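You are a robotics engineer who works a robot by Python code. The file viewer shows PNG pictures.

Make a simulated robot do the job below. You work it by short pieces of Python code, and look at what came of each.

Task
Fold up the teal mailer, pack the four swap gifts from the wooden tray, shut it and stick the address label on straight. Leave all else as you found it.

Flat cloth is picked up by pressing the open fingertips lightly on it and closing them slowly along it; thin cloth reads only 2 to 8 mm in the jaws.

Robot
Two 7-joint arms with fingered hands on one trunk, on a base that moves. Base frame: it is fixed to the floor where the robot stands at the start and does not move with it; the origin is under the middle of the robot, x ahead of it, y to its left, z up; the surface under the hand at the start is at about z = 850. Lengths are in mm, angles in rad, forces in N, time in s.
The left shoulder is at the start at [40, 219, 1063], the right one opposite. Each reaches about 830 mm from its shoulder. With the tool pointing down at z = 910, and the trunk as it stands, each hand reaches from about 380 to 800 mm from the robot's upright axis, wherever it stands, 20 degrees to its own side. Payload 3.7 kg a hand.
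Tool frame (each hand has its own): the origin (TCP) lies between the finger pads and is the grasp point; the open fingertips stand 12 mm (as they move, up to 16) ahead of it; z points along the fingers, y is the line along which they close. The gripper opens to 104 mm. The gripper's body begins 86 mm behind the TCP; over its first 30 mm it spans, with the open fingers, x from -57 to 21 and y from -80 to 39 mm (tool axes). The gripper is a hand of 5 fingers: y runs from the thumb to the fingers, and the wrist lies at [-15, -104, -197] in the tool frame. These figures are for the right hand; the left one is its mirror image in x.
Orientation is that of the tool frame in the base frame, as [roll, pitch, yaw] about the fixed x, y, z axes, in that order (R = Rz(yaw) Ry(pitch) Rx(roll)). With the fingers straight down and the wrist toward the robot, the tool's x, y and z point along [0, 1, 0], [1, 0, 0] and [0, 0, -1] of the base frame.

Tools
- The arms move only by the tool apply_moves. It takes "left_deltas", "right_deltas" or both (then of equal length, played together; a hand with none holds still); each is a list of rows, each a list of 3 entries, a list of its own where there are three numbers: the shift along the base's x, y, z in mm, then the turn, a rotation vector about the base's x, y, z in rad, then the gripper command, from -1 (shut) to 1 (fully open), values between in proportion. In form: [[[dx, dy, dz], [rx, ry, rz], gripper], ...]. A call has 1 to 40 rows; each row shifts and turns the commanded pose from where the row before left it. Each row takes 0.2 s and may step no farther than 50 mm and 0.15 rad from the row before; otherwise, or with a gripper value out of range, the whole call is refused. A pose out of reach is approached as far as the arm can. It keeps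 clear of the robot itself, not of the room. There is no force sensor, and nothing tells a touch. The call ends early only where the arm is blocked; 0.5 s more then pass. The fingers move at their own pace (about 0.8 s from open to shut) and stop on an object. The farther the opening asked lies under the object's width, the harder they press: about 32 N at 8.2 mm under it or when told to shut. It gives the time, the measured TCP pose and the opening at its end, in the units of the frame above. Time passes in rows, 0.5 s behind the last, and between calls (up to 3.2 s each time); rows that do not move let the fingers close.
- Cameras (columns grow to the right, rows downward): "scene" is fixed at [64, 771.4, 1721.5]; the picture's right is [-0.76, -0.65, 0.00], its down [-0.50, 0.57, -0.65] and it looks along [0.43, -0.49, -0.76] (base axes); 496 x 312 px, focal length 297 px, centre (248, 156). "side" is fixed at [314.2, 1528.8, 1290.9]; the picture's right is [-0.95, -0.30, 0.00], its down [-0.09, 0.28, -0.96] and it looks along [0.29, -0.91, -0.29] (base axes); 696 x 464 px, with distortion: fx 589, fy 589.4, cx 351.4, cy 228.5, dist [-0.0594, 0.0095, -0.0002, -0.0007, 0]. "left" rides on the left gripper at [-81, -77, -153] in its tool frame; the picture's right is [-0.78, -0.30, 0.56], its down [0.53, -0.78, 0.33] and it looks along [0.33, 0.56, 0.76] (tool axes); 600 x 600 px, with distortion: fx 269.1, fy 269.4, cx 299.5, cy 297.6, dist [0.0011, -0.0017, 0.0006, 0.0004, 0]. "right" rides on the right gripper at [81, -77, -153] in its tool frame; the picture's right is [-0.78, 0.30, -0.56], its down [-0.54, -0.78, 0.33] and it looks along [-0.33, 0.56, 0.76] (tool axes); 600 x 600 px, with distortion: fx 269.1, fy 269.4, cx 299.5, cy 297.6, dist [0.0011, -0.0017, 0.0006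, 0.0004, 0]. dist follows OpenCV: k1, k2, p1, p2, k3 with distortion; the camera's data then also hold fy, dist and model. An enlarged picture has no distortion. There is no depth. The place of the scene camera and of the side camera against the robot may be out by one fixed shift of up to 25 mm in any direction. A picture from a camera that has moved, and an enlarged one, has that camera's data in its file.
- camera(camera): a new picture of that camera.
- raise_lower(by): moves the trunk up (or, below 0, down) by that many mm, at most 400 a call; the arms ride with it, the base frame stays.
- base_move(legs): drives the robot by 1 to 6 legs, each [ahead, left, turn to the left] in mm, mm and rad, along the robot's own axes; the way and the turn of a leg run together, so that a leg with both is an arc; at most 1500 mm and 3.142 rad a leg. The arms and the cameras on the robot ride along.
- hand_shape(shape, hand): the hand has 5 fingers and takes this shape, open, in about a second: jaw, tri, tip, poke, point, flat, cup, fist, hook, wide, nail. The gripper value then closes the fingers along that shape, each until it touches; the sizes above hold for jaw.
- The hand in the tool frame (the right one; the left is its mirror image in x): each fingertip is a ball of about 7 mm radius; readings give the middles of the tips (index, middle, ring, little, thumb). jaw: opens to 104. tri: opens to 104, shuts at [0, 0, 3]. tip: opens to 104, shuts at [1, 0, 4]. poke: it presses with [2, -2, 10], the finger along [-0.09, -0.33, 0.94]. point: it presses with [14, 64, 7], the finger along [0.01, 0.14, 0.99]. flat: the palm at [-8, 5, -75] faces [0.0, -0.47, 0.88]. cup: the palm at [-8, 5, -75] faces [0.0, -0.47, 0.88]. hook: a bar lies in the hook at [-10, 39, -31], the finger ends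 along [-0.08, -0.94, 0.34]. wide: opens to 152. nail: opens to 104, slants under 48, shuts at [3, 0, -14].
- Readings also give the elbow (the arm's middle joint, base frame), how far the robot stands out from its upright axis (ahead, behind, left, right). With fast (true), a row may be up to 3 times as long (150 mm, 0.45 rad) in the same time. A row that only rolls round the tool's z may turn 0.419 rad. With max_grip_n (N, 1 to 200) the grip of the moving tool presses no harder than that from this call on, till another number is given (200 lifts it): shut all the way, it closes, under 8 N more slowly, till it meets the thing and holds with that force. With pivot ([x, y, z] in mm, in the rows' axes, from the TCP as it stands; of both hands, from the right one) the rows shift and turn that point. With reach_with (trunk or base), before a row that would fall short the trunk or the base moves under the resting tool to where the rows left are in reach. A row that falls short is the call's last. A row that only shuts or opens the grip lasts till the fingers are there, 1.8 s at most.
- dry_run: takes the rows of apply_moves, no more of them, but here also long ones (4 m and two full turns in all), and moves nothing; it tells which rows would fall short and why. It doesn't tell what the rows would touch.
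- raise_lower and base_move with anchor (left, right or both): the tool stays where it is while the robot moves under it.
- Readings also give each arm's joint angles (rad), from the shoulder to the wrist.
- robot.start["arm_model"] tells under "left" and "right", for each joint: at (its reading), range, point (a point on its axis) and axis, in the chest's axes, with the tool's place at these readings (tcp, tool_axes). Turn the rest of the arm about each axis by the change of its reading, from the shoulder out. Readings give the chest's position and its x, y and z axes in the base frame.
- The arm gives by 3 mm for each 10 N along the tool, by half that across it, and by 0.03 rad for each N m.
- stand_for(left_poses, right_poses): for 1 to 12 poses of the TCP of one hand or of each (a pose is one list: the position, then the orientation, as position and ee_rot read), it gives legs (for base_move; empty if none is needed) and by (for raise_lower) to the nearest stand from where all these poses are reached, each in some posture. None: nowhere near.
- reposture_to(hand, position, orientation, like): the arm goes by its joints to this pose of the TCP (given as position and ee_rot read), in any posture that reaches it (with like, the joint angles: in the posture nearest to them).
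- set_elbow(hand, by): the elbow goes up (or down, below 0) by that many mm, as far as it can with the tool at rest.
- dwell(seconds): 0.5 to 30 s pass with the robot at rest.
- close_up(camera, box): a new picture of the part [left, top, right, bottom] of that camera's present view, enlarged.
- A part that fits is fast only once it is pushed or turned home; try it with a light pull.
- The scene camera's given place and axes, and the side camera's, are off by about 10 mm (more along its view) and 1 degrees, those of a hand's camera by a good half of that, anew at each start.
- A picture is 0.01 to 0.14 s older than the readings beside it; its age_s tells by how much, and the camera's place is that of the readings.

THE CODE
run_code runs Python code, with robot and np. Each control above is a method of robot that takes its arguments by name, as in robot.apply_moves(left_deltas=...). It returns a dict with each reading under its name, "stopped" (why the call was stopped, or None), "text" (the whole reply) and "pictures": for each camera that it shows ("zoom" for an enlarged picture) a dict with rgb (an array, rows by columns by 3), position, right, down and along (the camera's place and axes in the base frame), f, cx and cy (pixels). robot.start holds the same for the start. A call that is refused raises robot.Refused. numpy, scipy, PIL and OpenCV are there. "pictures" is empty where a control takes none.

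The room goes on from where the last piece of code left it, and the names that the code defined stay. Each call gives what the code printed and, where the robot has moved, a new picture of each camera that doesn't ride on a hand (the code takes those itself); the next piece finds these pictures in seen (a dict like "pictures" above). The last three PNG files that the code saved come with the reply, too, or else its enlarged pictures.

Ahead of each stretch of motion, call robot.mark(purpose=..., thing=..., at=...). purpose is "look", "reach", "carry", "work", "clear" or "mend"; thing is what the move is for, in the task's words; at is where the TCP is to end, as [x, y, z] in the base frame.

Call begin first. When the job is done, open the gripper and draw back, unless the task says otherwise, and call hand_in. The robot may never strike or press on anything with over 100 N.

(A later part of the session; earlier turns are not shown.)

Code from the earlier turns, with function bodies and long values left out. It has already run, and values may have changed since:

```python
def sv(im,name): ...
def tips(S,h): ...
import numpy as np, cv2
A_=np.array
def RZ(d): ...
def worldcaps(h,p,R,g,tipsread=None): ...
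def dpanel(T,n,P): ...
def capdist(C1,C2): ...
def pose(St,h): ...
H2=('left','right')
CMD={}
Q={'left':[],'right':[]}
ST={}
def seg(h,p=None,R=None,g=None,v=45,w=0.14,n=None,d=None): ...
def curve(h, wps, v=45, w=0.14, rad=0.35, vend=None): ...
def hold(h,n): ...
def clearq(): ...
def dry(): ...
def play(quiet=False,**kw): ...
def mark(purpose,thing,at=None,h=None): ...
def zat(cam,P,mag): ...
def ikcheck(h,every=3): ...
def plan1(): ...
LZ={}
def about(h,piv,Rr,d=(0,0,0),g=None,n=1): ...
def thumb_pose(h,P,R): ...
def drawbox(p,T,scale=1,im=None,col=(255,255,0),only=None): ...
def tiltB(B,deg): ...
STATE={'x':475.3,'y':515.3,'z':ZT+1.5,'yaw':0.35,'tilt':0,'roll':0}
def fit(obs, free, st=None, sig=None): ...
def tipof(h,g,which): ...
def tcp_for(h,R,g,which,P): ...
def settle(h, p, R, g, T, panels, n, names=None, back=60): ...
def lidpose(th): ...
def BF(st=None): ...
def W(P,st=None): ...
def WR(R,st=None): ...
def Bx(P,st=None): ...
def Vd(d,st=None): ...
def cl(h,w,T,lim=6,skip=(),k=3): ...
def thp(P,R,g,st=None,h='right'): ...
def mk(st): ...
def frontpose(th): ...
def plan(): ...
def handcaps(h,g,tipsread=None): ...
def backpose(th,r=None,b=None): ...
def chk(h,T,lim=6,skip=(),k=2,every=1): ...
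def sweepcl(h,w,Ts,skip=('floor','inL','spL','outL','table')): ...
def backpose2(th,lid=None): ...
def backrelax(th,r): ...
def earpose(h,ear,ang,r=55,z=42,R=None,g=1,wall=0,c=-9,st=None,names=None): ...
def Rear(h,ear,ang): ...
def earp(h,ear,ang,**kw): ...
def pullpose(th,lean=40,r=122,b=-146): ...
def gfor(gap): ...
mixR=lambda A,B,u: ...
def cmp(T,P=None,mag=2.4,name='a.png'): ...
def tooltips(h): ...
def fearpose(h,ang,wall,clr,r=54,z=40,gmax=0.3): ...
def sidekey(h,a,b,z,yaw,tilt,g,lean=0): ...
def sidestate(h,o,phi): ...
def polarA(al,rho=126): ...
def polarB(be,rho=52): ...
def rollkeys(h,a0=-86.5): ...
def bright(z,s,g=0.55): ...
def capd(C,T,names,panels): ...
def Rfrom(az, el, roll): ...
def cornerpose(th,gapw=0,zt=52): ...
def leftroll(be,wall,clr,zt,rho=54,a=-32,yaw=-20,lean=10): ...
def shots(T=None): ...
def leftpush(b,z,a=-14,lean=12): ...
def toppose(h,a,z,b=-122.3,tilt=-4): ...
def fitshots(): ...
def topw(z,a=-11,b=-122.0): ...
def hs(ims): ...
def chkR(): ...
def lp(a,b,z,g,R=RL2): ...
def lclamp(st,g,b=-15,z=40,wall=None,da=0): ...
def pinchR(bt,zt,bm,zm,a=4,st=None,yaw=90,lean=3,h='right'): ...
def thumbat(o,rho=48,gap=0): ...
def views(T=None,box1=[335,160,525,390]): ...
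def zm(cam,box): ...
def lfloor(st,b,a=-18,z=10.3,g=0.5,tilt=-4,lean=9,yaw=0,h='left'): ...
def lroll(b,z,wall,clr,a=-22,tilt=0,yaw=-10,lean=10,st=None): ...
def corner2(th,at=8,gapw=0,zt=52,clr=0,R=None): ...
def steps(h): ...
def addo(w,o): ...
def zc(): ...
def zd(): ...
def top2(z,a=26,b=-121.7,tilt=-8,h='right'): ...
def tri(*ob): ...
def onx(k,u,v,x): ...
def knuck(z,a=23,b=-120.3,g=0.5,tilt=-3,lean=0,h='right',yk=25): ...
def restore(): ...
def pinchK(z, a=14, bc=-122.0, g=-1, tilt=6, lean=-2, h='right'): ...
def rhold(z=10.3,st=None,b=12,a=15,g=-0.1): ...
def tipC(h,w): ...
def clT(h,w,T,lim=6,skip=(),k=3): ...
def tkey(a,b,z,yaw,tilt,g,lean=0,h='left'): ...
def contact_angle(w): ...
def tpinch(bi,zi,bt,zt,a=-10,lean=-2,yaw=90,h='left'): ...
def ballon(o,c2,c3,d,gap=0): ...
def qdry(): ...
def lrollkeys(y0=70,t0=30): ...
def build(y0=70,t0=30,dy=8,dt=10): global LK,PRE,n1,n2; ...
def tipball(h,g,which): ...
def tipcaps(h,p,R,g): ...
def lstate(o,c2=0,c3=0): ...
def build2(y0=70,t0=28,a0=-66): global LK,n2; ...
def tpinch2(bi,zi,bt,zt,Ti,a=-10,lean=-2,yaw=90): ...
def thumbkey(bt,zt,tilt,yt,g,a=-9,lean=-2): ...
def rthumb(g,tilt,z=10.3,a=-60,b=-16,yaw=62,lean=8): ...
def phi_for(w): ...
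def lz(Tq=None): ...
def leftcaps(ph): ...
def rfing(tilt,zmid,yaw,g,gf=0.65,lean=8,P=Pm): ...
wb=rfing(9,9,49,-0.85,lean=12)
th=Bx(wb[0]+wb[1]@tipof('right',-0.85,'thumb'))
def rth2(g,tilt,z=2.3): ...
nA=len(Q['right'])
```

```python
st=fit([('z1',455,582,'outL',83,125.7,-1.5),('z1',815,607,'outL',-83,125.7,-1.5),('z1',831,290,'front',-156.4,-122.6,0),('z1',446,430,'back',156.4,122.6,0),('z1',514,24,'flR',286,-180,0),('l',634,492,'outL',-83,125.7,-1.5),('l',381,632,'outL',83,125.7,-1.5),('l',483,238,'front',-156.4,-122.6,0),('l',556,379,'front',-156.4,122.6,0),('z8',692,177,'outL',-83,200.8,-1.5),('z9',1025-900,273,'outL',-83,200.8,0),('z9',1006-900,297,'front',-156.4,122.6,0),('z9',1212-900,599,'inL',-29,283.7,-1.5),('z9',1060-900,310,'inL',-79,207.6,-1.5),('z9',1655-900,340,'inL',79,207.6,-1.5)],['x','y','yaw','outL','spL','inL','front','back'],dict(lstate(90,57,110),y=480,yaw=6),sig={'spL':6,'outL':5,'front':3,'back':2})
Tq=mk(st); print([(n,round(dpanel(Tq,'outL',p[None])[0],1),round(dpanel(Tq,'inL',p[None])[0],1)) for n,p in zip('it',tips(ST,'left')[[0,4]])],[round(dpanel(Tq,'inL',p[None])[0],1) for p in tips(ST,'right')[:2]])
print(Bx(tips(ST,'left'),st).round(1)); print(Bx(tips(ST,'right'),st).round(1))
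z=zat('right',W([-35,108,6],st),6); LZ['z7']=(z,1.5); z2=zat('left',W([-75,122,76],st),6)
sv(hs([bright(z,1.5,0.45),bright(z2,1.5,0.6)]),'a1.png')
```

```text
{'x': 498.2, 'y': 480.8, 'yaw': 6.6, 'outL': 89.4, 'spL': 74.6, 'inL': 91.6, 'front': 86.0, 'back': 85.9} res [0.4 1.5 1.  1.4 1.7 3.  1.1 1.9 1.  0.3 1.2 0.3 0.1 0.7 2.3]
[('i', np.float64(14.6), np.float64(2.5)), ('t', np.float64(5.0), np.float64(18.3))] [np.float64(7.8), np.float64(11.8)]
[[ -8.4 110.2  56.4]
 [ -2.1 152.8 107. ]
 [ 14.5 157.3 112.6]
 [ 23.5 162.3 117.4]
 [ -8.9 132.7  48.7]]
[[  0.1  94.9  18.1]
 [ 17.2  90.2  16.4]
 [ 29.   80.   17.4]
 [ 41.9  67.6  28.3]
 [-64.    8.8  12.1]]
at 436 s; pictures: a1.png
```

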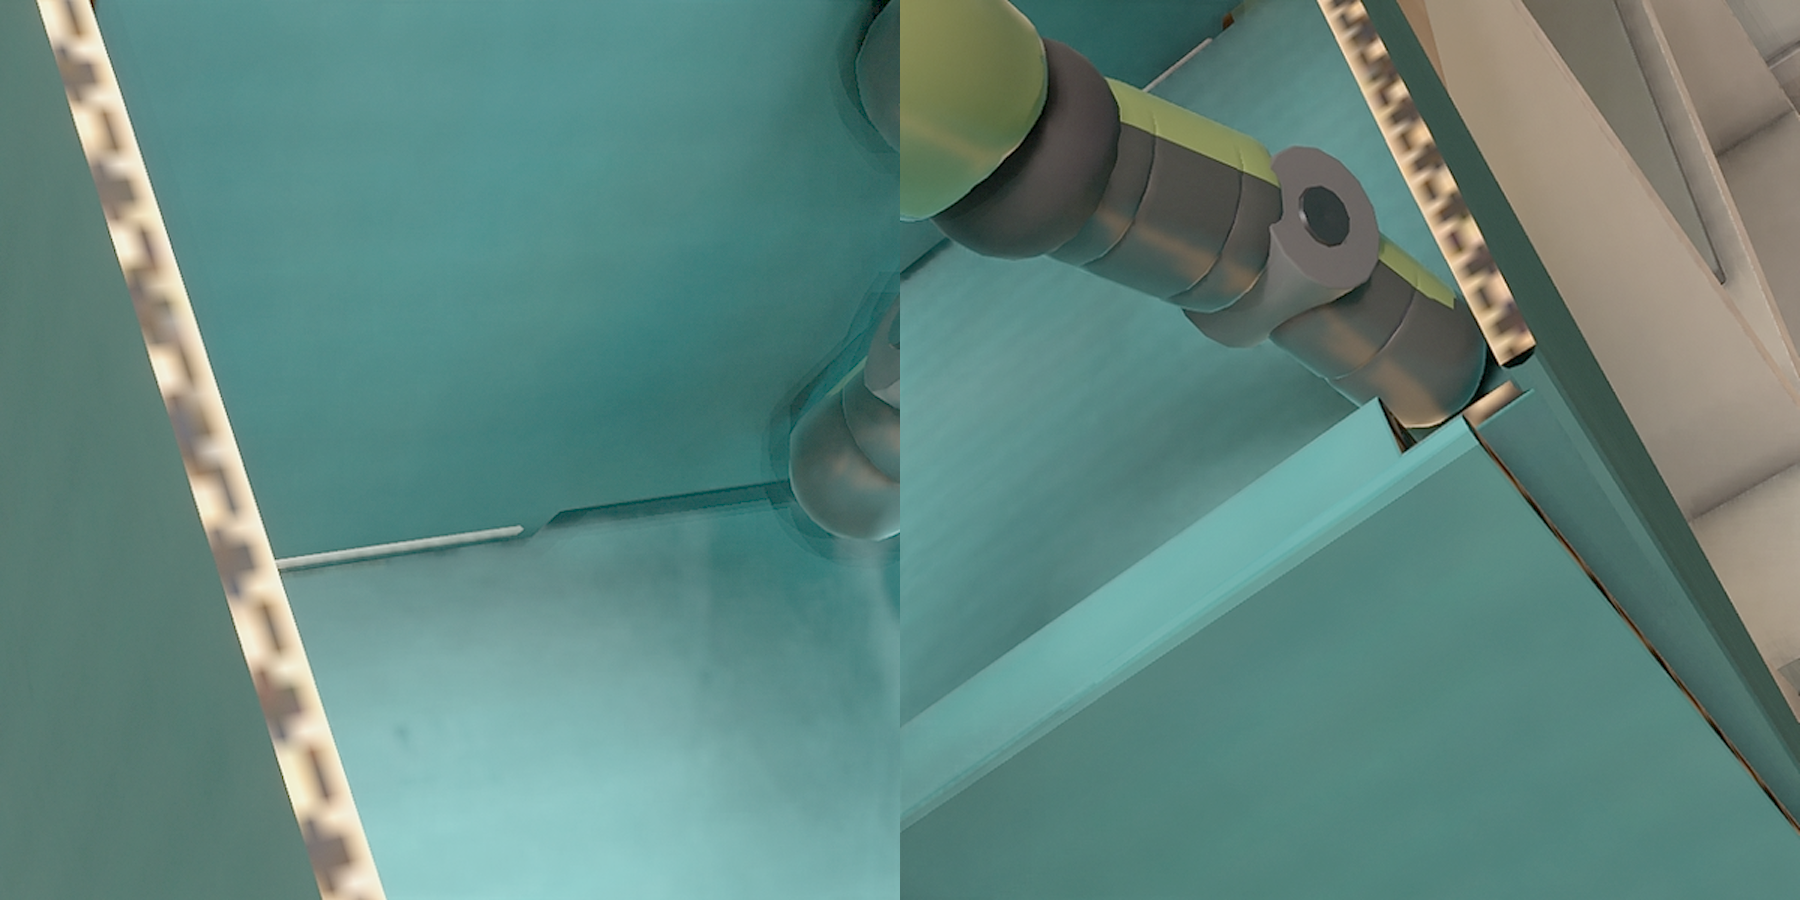

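```python
STATE.update({k:st[k] for k in ('x','y','yaw','front')}); STATE.update(back=85.2)
clearq(); piv=tips(ST,'right')[4]
about('right',piv,RZ(9),g=1.0,n=3); hold('right',1)
w=Q['right'][-1]; print(Bx([w[0]+w[1]@tipof('right',1,n) for n in ('index','middle','ring')]).round(0))
print(steps('right'),qdry())
mark('work','mailer: push the left inner wall out',h='right')
r=play()
def rep():
    print(ST['left_fingertips'][0],ST['left_fingertips'][4],Bx(tips(ST,'left'))[[0,4]].round(1).tolist(),'TCP',Bx(pose(ST,'left')[0]).round(1)); print(ST['right_fingertips']); print(Bx(tips(ST,'right')).round(1).tolist())
rep()
def tz():
    z=zat('right',W([-25,115,20]),3.2); LZ['z7']=(z,1.5); z2=zat('left',W([-60,122,70]),4); LZ['z8']=(z2,1.5)
    sv(hs([bright(z,1.5,0.45),bright(z2,1.5,0.6)]),'a1.png')
tz()
```

```text
[[ -6. 123.  17.]
 [  8. 115.  12.]
 [ 24. 107.  13.]]
(np.float64(3.6107004509133627), np.float64(0.05235987755982994)) every row is in reach
l at [475.3 610.7 905.5] off [1.2 1.4 2.5] [ 0.2 -0.2  0.8] w 16.9 q [ 1.34  0.94 -1.32  1.76  2.13 -0.86 -0.87] elb [233.5, 971.0, 1027.5]
r at [461.2 541.7 867.4] off [ 1.3 -4.1  7.3] [-1.4  0.8 -0.9] w 97.9 q [ 2.01  0.38 -2.26  1.7  -0.55  0.36  2.63] elb [323.2, 188.5, 1184.9]
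t 437.1 stopped None chest [2.3, 504.6, 1068.3]
[-6.8, 14.2, 1.5] [-4.0, -5.5, 1.3] [[-13.9, 117.6, 59.5], [-11.8, 136.2, 52.6]] TCP [ -7.7 131.7  56. ]
[[2.7, 55.0, 3.3], [-11.2, 58.7, 3.7], [-28.1, 60.1, 0.0], [-42.8, 56.8, -18.9], [2.8, -60.0, 1.9]]
[[-3.9, 113.5, 21.0], [9.7, 109.9, 18.1], [25.2, 102.1, 18.3], [38.3, 88.4, 33.2], [-63.3, 15.6, 10.4]]
at 437 s; pictures: scene, side, a1.png
```

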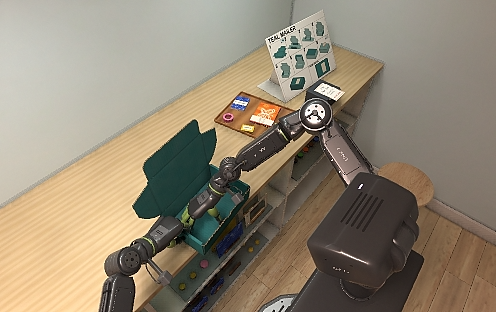

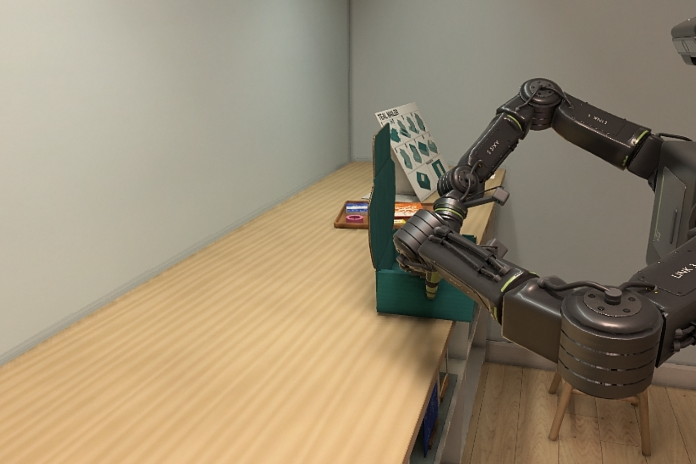

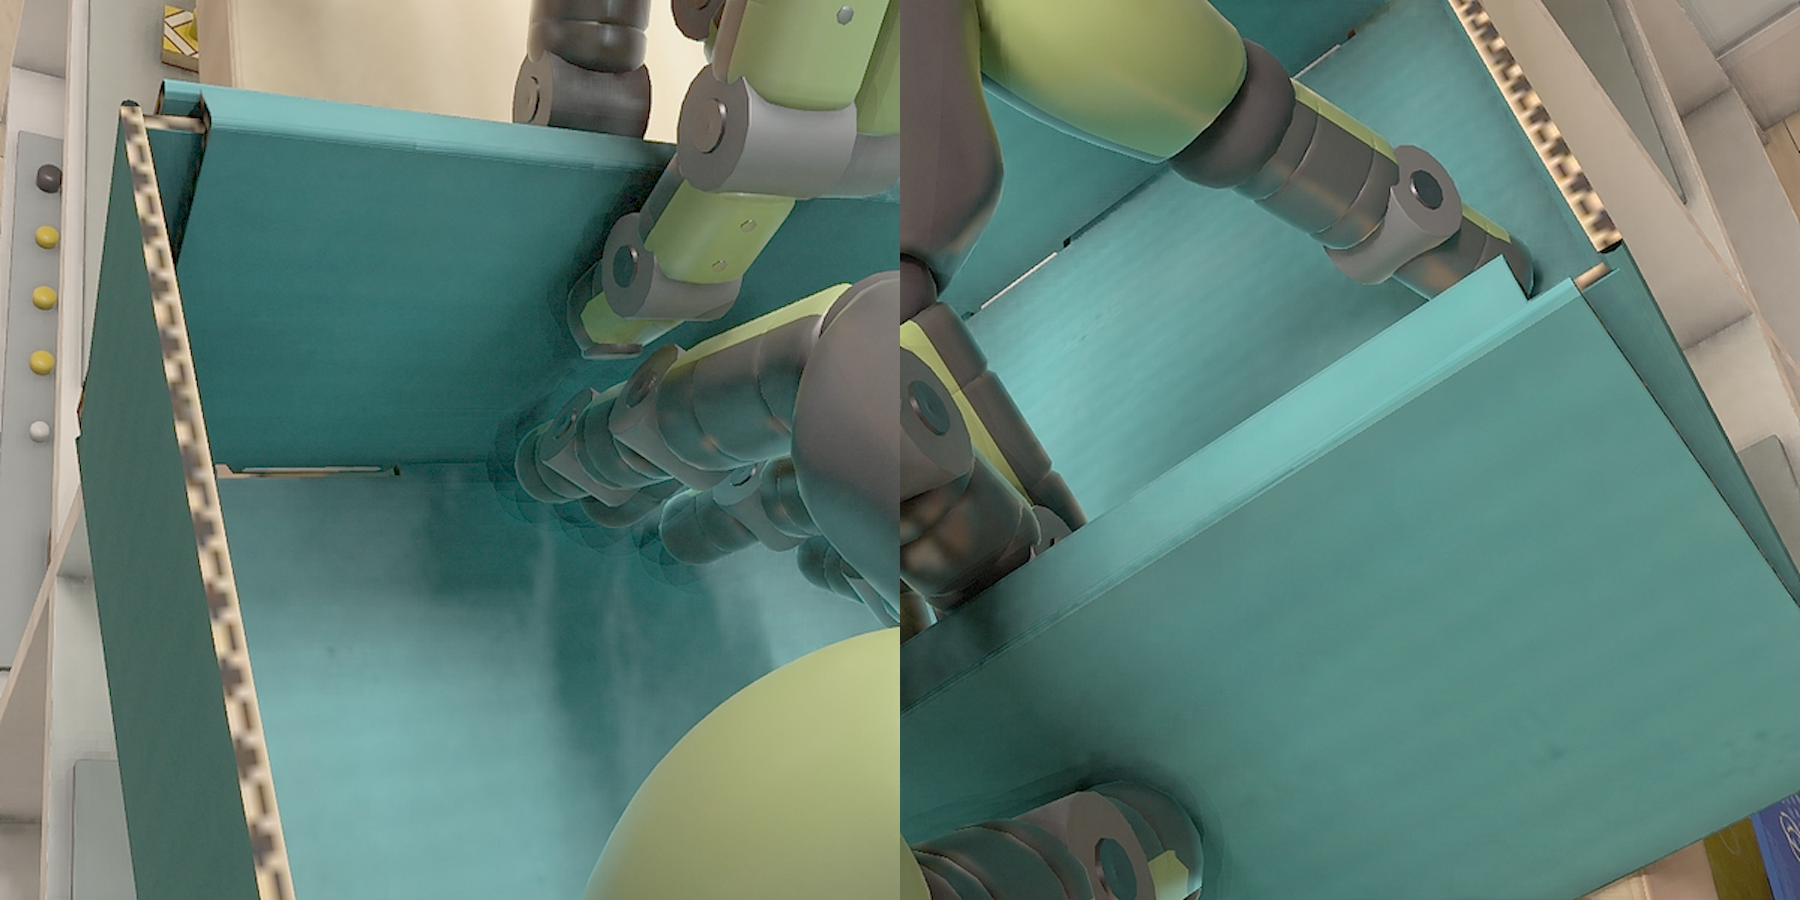

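```python
views(mk(lstate(90,62,118)))
CL0=tipcaps('left',*pose(ST,'left'),-0.75); CR0=worldcaps('right',*pose(ST,'right'),1.0,ST['right_fingertips'])
out=[]
for a in CL0:
    for b in CR0:
        d=capdist([a],[b]); out.append((float(d[0]),d[1],d[2]))
print(sorted(out)[:6])
```

```text
[(2.7, 'index', 'indexD'), (5.2, 'index', 'indexP'), (6.6, 'indexD', 'indexP'), (7.6, 'indexD', 'indexD'), (8.3, 'index', 'index'), (11.8, 'index', 'middleD')]
at 437 s; pictures: a.png, b.png
```

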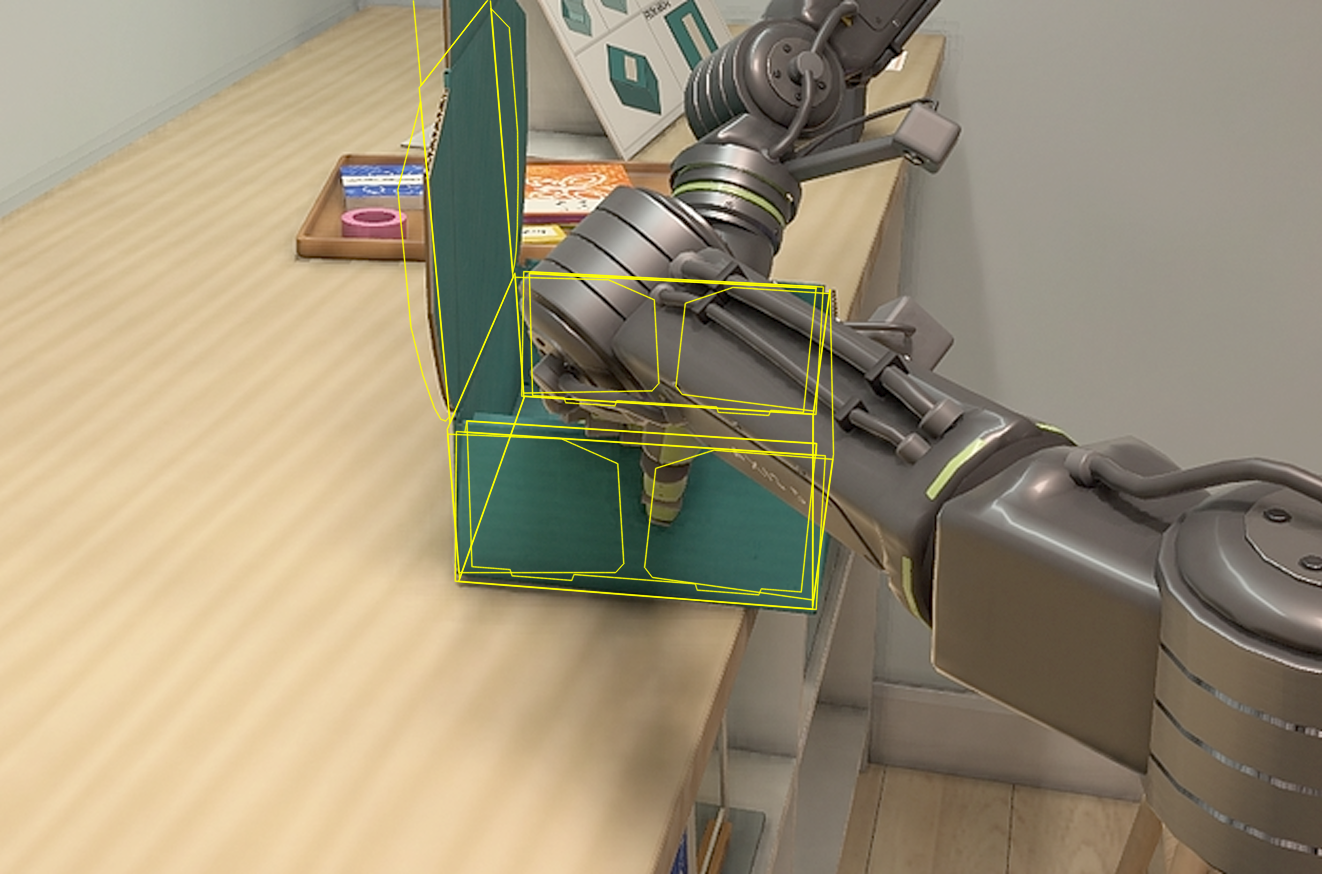

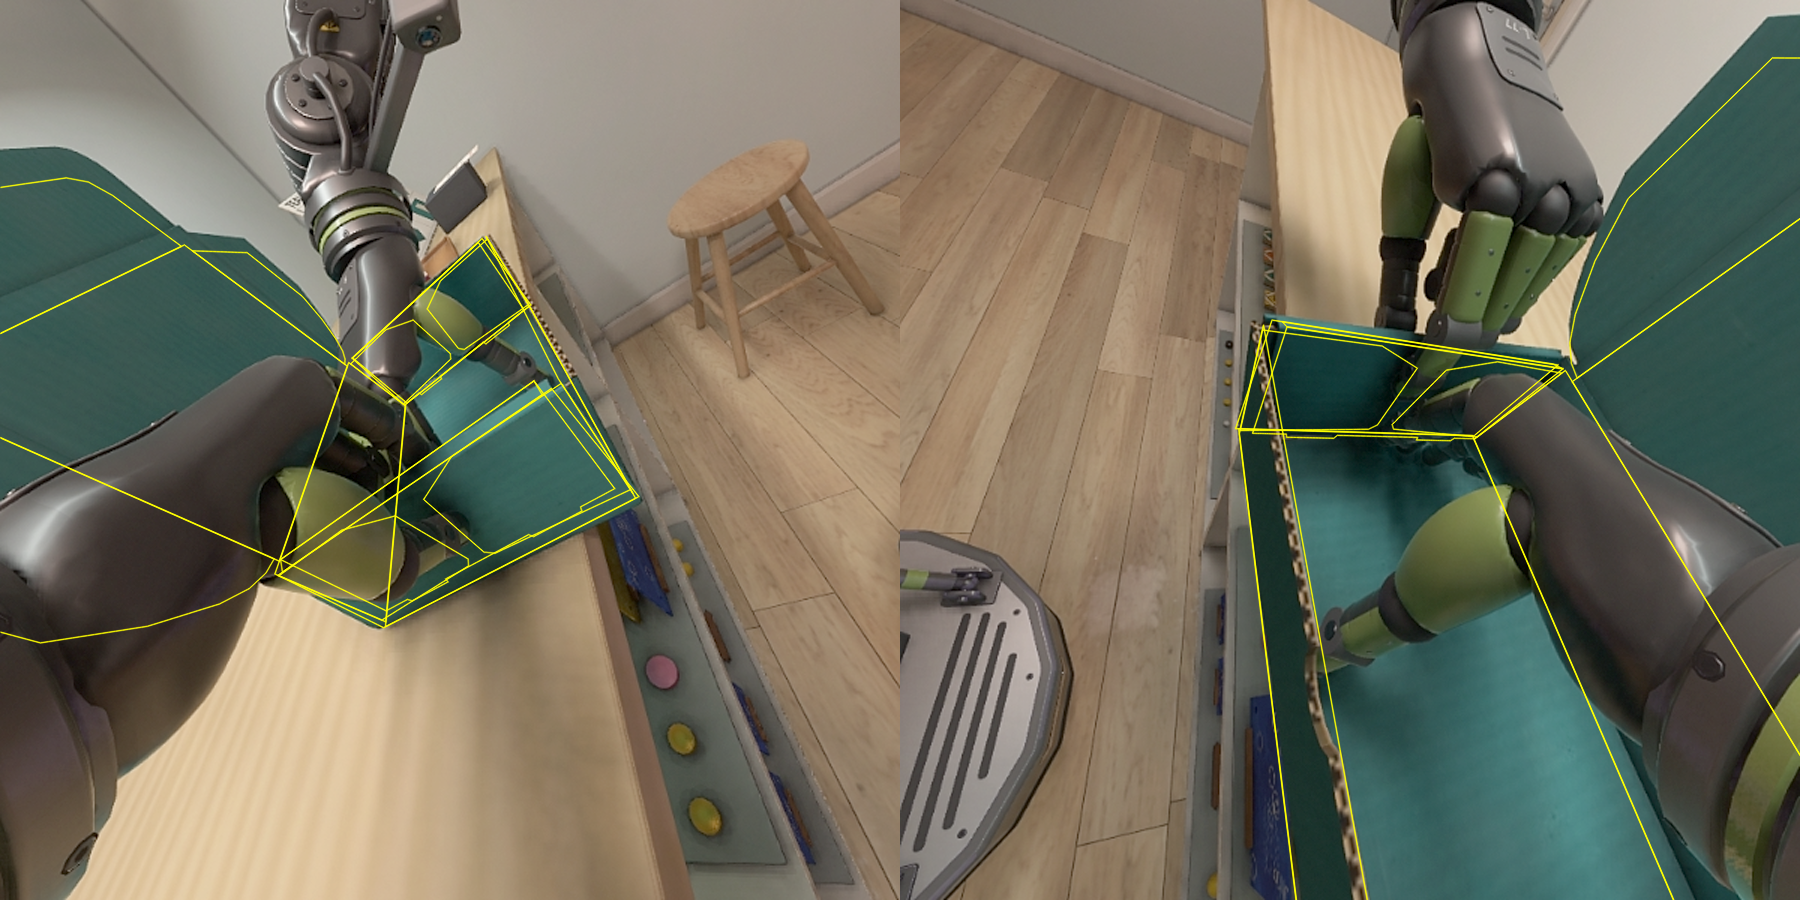

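```python
clearq(); p,R,g=CMD['left']; print(Bx(p))
for dz in (-5,-10,-14,-18): Q['left'].append((p+A_([0,0,dz]),R,-1.0))
p2,R2,g2=CMD['right']
Q['right']+=[(p2,R2,g2),(p2+Vd([0,-1,4]),R2,g2),(p2+Vd([3,-2,8]),R2,g2),(p2+Vd([8,-2,9]),R2,g2)]
for h in H2: hold(h,1)
print(qdry())
mark('work','mailer: press the left side wall home',h='left')
r=play(max_grip_n=14)
rep(); tz()
```

```text
[ -9.03 130.43  53.51]
every row is in reach
l at [475.1 611.5 898.7] off [ 1.   2.2 13.7] [-0.4 -1.   0.4] w 17.5 q [ 1.32  0.94 -1.31  1.75  2.14 -0.85 -0.91] elb [232.9, 972.2, 1020.8]
r at [465.7 539.  868.4] off [-2.4 -5.8 -0.7] [-1.2  0.5 -0.2] w 98.2 q [ 1.99  0.39 -2.24  1.67 -0.55  0.39  2.6 ] elb [326.1, 181.0, 1181.3]
t 438.8 stopped None chest [1.8, 505.5, 1067.7]
[-1.2, 16.2, 1.7] [-2.0, -3.7, 0.9] [[-8.5, 116.8, 53.7], [-9.8, 135.5, 46.9]] TCP [ -7.8 132.5  49.2]
[[8.7, 54.7, 4.1], [-11.2, 58.7, 3.7], [-28.1, 60.1, 0.0], [-43.1, 55.8, -18.4], [-4.1, -56.6, 1.7]]
[[-5.7, 113.4, 22.7], [13.3, 107.2, 19.5], [28.9, 99.5, 19.7], [41.8, 85.0, 34.1], [-50.9, 11.6, 10.2]]
at 439 s; pictures: scene, side, a1.png
```

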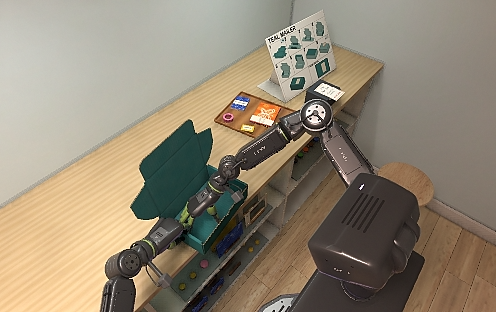

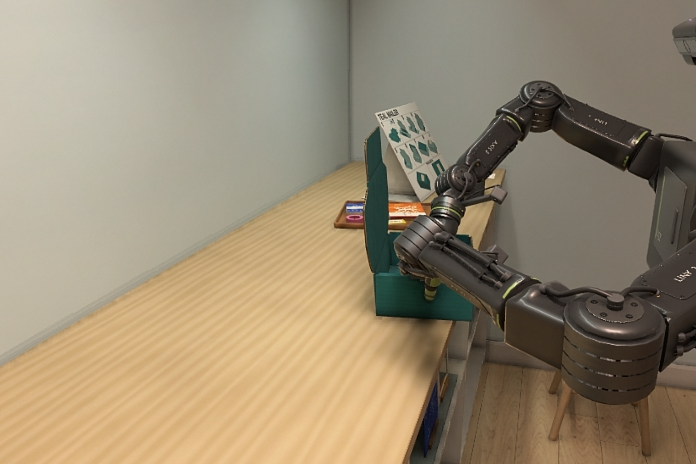

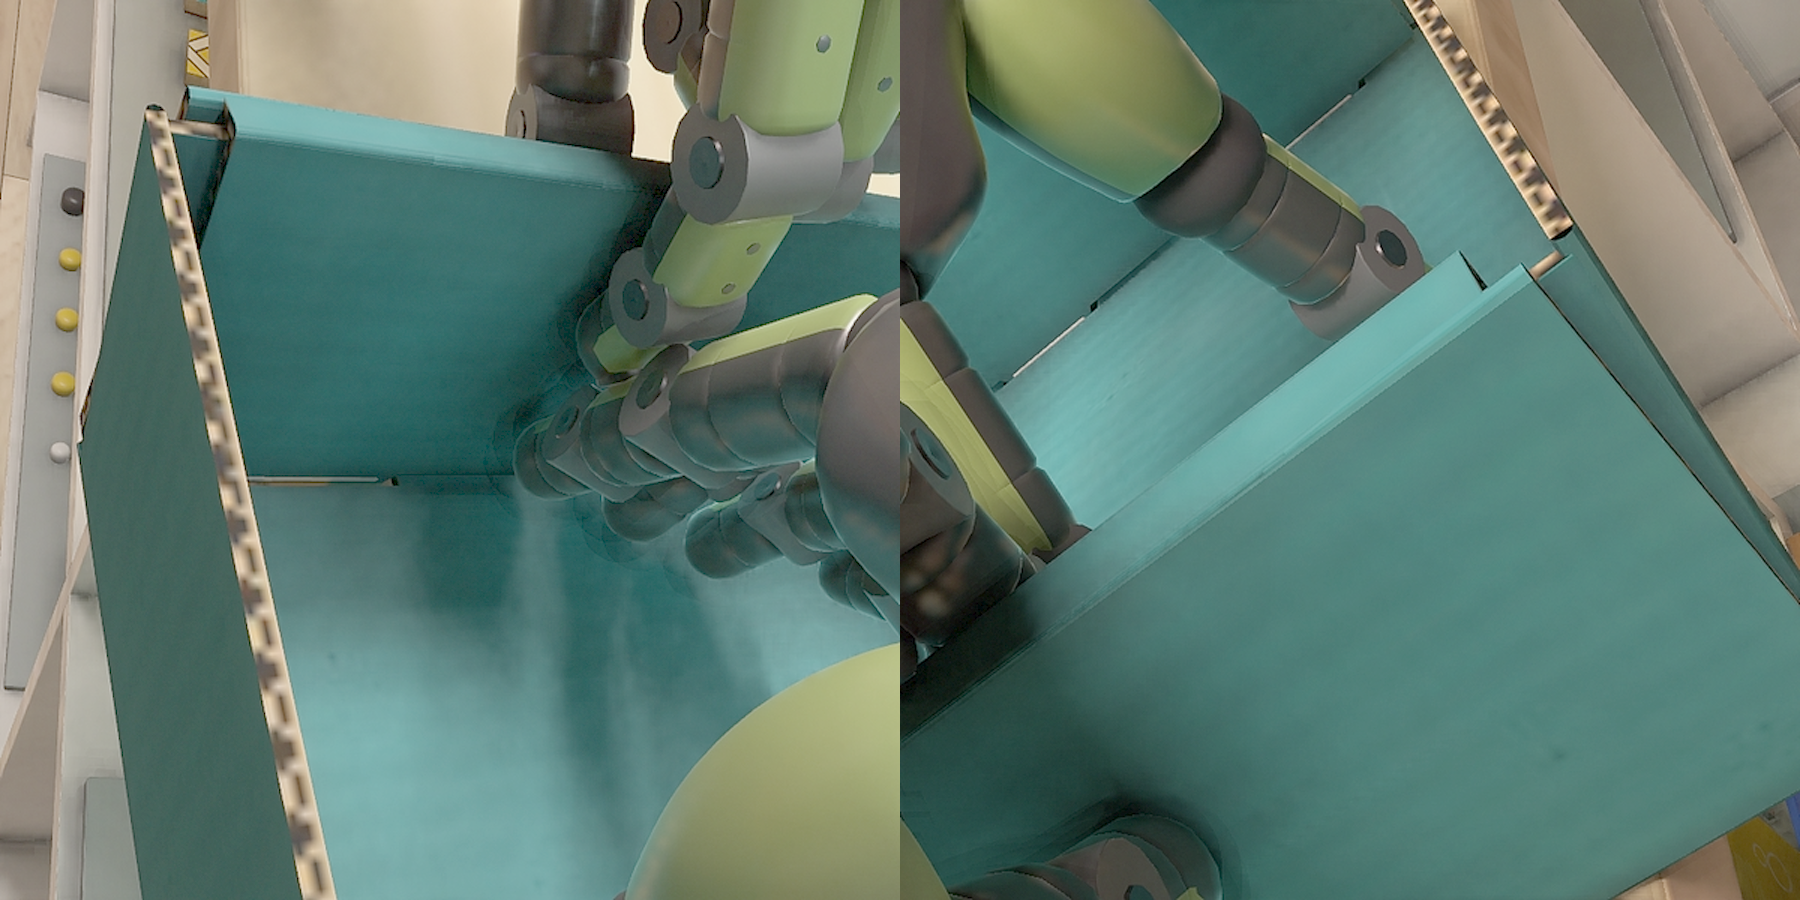

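```python
def tabz():
    return bright(zat('right',W([-38,121,5]),10),1.5,0.45)
T0z=tabz()
clearq(); p,R,g=CMD['left']
for dz in (-4,-8,-11.5): Q['left'].append((p+A_([0,0,dz]),R,-1.0))
p2,R2,g2=CMD['right']
seg('right',p2+Vd([0,-3.5,1.5]),R2,g2,n=2); hold('right',1)
for h in H2: hold(h,1)
mark('work','mailer: press the left side wall home',h='left')
r=play()
rep(); tz(); sv(hs([T0z,tabz()]),'a2.png')
```

```text
l at [475.5 611.8 897.8] off [ 1.4  2.5 24.3] [-1.1 -1.7  0.5] w 18.3 q [ 1.3   0.94 -1.29  1.75  2.15 -0.84 -0.93] elb [230.7, 969.6, 1019.4]
r at [466.6 536.2 870.5] off [-1.9 -5.1 -0.1] [-0.5  0.4  0.2] w 97.1 q [ 1.98  0.41 -2.22  1.67 -0.55  0.4   2.58] elb [323.4, 173.8, 1176.4]
t 440.1 stopped None chest [-1.2, 505.0, 1067.0]
[-1.1, 16.9, 2.4] [-2.0, -3.1, 1.2] [[-7.9, 116.2, 52.6], [-9.3, 135.1, 45.9]] TCP [ -7.4 132.8  48.3]
[[5.6, 60.5, 3.2], [-11.2, 58.7, 3.7], [-28.1, 60.1, 0.0], [-43.4, 55.5, -18.4], [1.1, -59.6, 1.3]]
[[0.1, 113.9, 26.4], [13.6, 104.6, 22.2], [29.2, 97.1, 22.4], [42.3, 82.1, 36.6], [-55.8, 8.4, 12.7]]
at 440 s; pictures: scene, side, a1.png, a2.png
```

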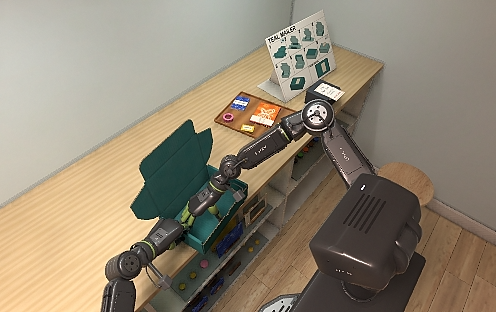

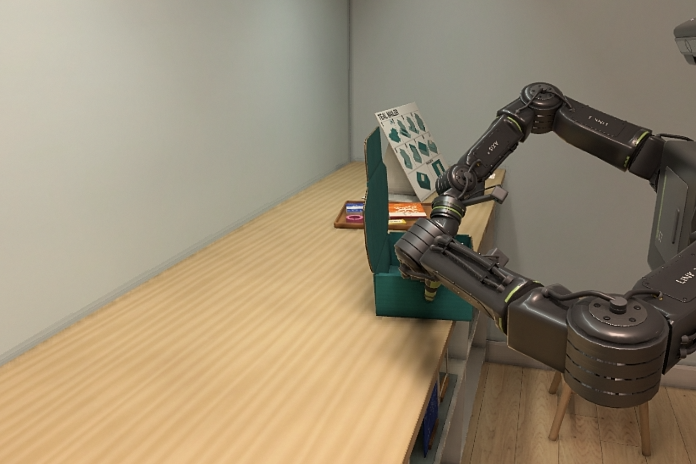

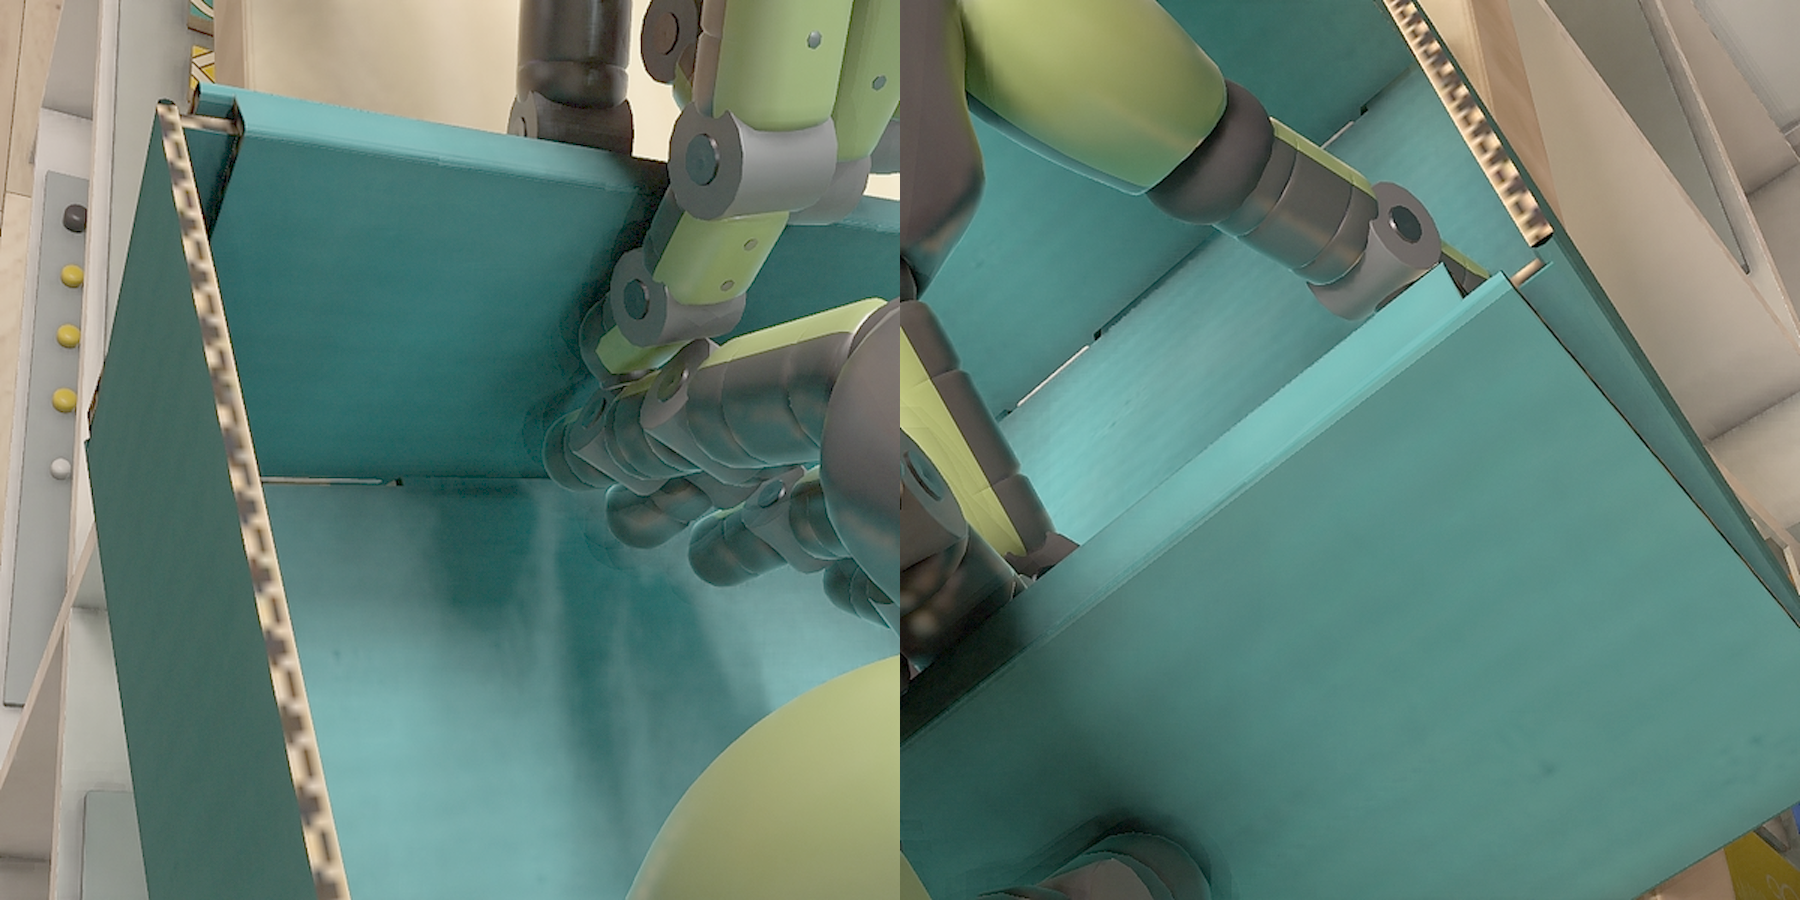

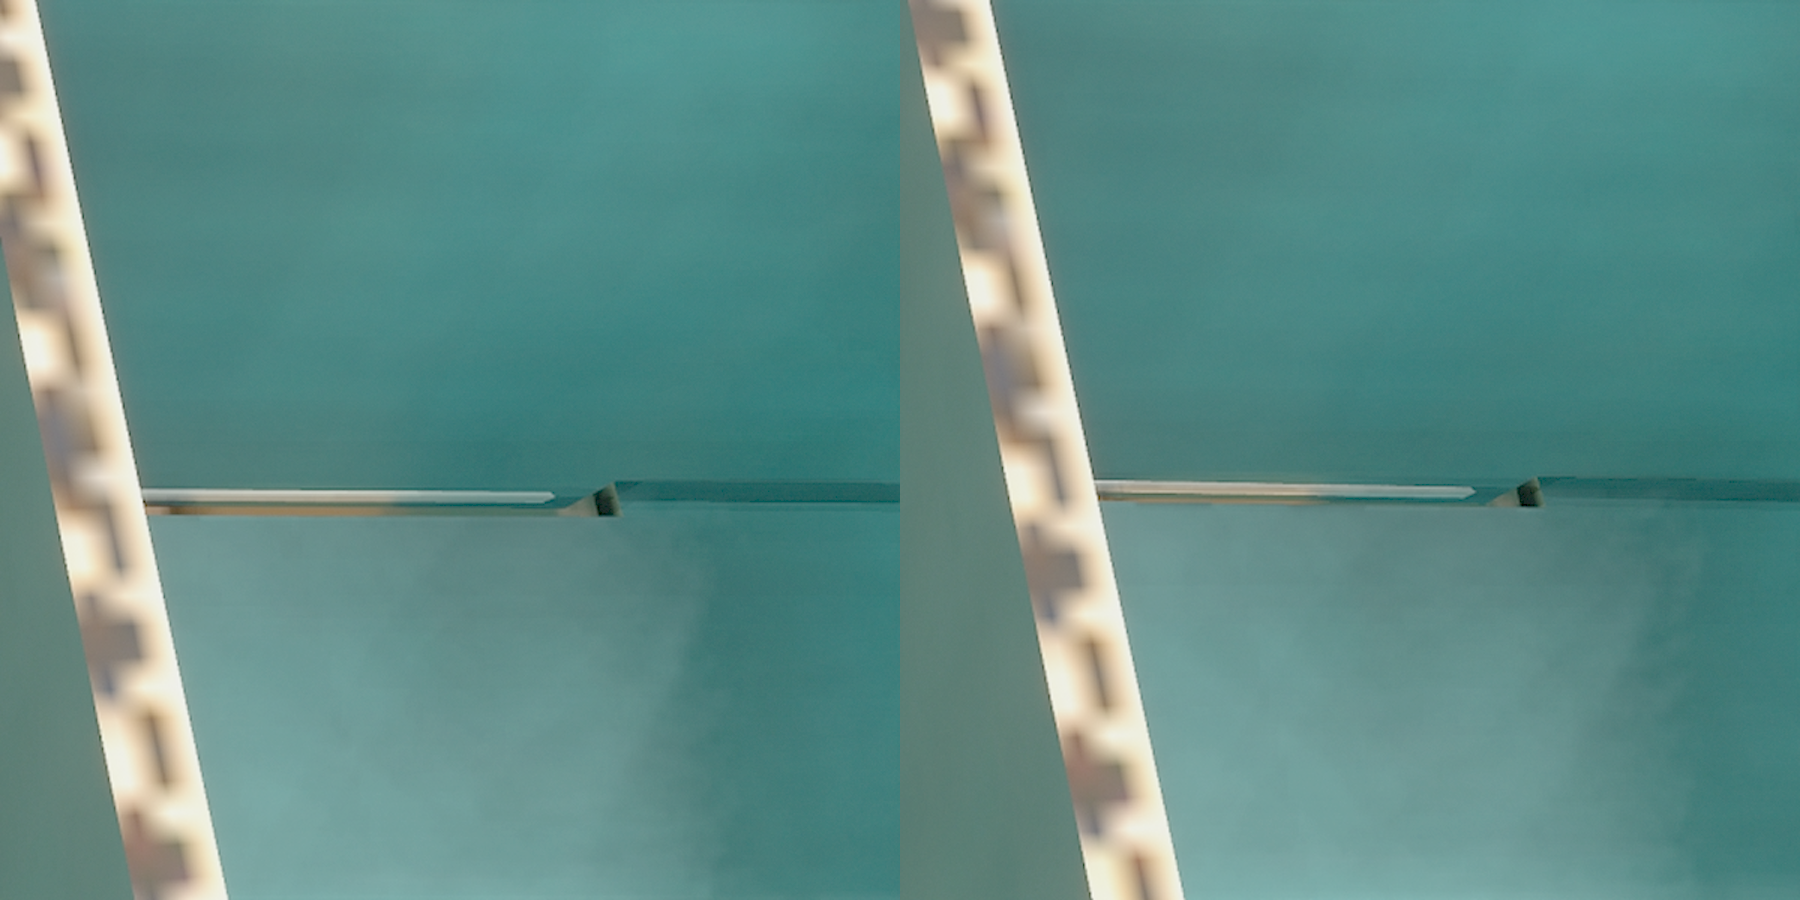

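```python
STATE.update(y=483.8,x=497.5)
def rslide(z=10.3,st=None): return lfloor(STATE if st is None else st,-12,a=27,z=z,g=0.4,tilt=2.2,lean=9,yaw=-55,h='right')
w=rslide(15); print(Bx([w[0]+w[1]@tipof('right',0.4,n) for n in ('index','middle','ring','little','thumb')]).round(1),cl('right',w,mk(lstate(90,80,100)),15,skip=('floor','table')))
clearq(); p,R,g=CMD['right']
curve('right',[(p+Vd([-3,-16,3]),R,0.85),(w[0]+A_([0,0,2.]),w[1],0.4),w],v=20)
print(steps('right'),qdry())
for q in Q['right']: print(cl('right',q,mk(lstate(90,80,100)),6))
mark('clear','mailer: left inner wall',h='right')
r=play()
rep()
z=zat('right',W([-38,121,5]),10); z2=zat('right',W([0,110,30]),2.5)
sv(hs([bright(z,1.5,0.45),bright(z2,1.5,0.5)]),'a1.png')
```

```text
[[ 13.3  21.5  18.3]
 [ 27.   12.   15. ]
 [ 41.6   3.   16.4]
 [ 54.9  -8.1  29.8]
 [-31.7 -53.3  15.1]] []
(np.float64(16.633164395398016), np.float64(0.03488219815341856)) every row is in reach
[(4.1, 'thumb', 'floor')]
[(5.1, 'thumb', 'floor')]
[(5.7, 'thumb', 'floor')]
[]
[(4.5, 'middle', 'floor'), (4.6, 'thumb', 'floor'), (5.9, 'ring', 'floor')]
l at [474.8 610.4 897. ] off [ 0.7  1.1 23.5] [-1.1 -1.7  0.5] w 18.7 q [ 1.3   0.94 -1.3   1.75  2.14 -0.84 -0.93] elb [233.7, 971.6, 1016.8]
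r at [494.3 464.6 869.8] off [ 1.1 -0.8  1.3] [-0.1  0.   0.2] w 72.7 q [ 2.04  0.5  -2.3   1.65 -0.61  0.48  2.61] elb [304.0, 145.4, 1187.3]
t 442.5 stopped None chest [-1.8, 505.3, 1066.9]
[-1.1, 16.9, 2.4] [-2.1, -2.1, 0.4] [[-8.4, 111.8, 51.8], [-10.0, 130.1, 46.2]] TCP [ -7.9 128.4  47.5]
[[6.5, 43.7, 4.1], [-11.0, 44.4, 4.6], [-26.7, 44.9, 0.1], [-43.3, 46.1, -13.1], [0.2, -43.7, 3.2]]
[[13.8, 21.3, 18.8], [28.4, 12.1, 15.7], [42.0, 3.2, 17.7], [57.6, -6.7, 28.2], [-30.9, -54.1, 15.6]]
at 443 s; pictures: scene, side, a1.png
```

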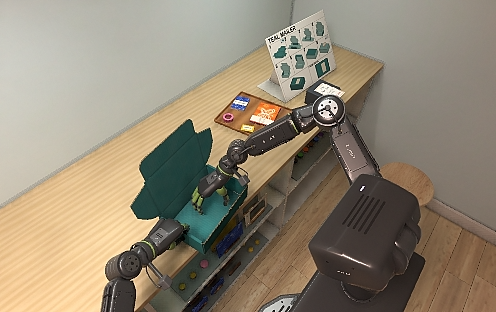

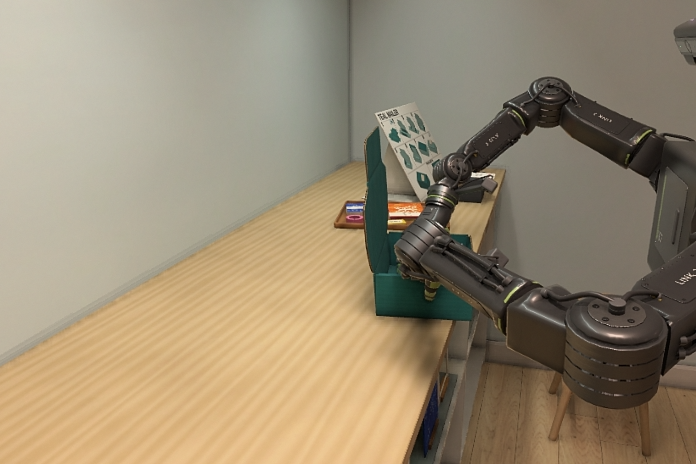

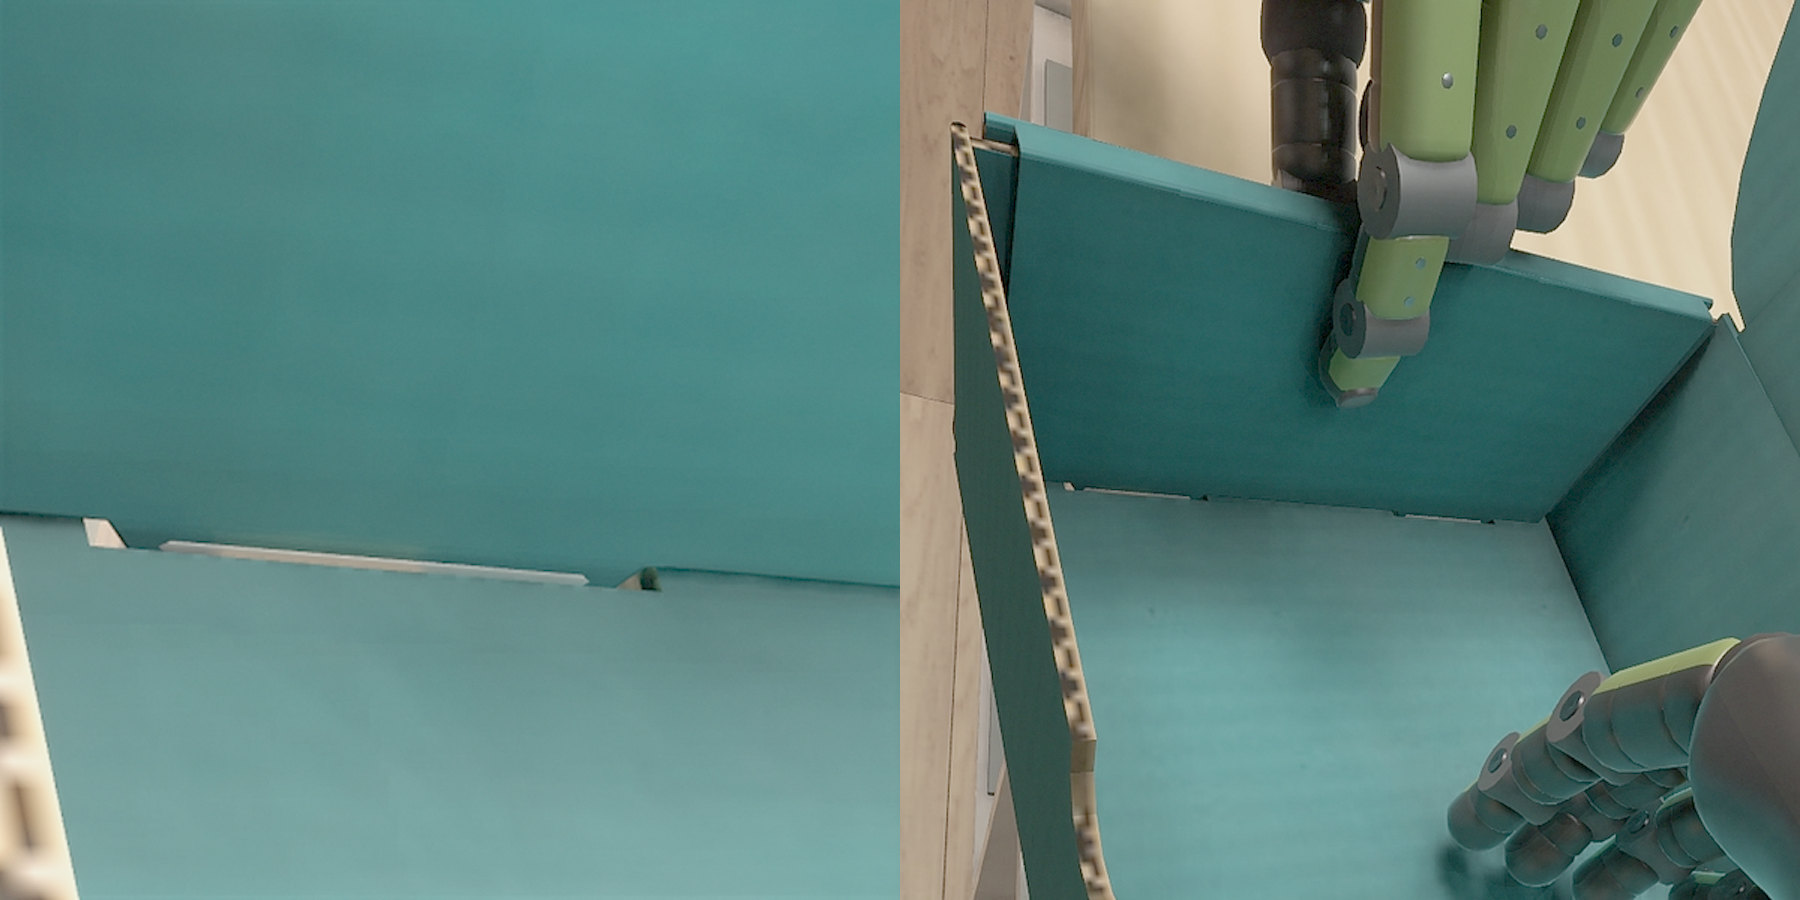

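```python
Z0=bright(zat('right',W([-38,121,5]),10),1.5,0.45); Z0b=bright(zat('right',W([43,121,5]),10),1.5,0.45)
clearq(); p,R,g=CMD['left']
seg('left',p+A_([0,0,22.]),R,-1,n=4)
seg('left',p+A_([0,0,28.])+Vd([0,-2,0]),R,-0.8,n=1)
seg('left',p+A_([0,0,33.])+Vd([0,-4,0]),R,-0.25,n=2)
hold('left',1)
print(steps('left'))
mark('clear','mailer: let go of the left side wall',h='left')
r=play()
rep()
Z1=bright(zat('right',W([-38,121,5]),10),1.5,0.45); Z1b=bright(zat('right',W([43,121,5]),10),1.5,0.45)
sv(np.vstack([hs([Z0[300:700],Z0b[300:700]]),hs([Z1[300:700],Z1b[300:700]])]),'a1.png')
views(mk(lstate(90,82,98)))
```

```text
(np.float64(6.324555320336766), np.float64(0.0))
l at [473.7 604.8 906.2] off [-0.9 -0.5 -0.3] [-0.  -0.3  0.1] w 38.9 q [ 1.36  0.93 -1.33  1.77  2.14 -0.85 -0.87] elb [239.1, 971.2, 1027.2]
r at [496.9 464.1 868. ] off [ 3.7 -1.3 -0.5] [-0.1  0.2  0.3] w 72.4 q [ 2.05  0.5  -2.31  1.66 -0.61  0.48  2.62] elb [304.4, 147.1, 1185.8]
t 445.3 stopped None chest [4.8, 504.4, 1065.7]
[-0.1, 27.0, 3.7] [0.1, -27.2, 3.5] [[-8.9, 96.5, 63.2], [-10.0, 147.0, 43.5]] TCP [ -9.6 122.9  56.7]
[[6.5, 43.7, 4.1], [-11.4, 42.5, 4.1], [-26.7, 44.9, 0.1], [-43.3, 46.1, -13.1], [0.2, -43.7, 3.2]]
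[[16.3, 20.5, 17.0], [30.2, 9.5, 14.1], [44.4, 2.5, 15.7], [60.1, -7.4, 26.1], [-28.3, -54.9, 13.8]]
at 445 s; pictures: scene, side, a1.png, a.png, b.png
```

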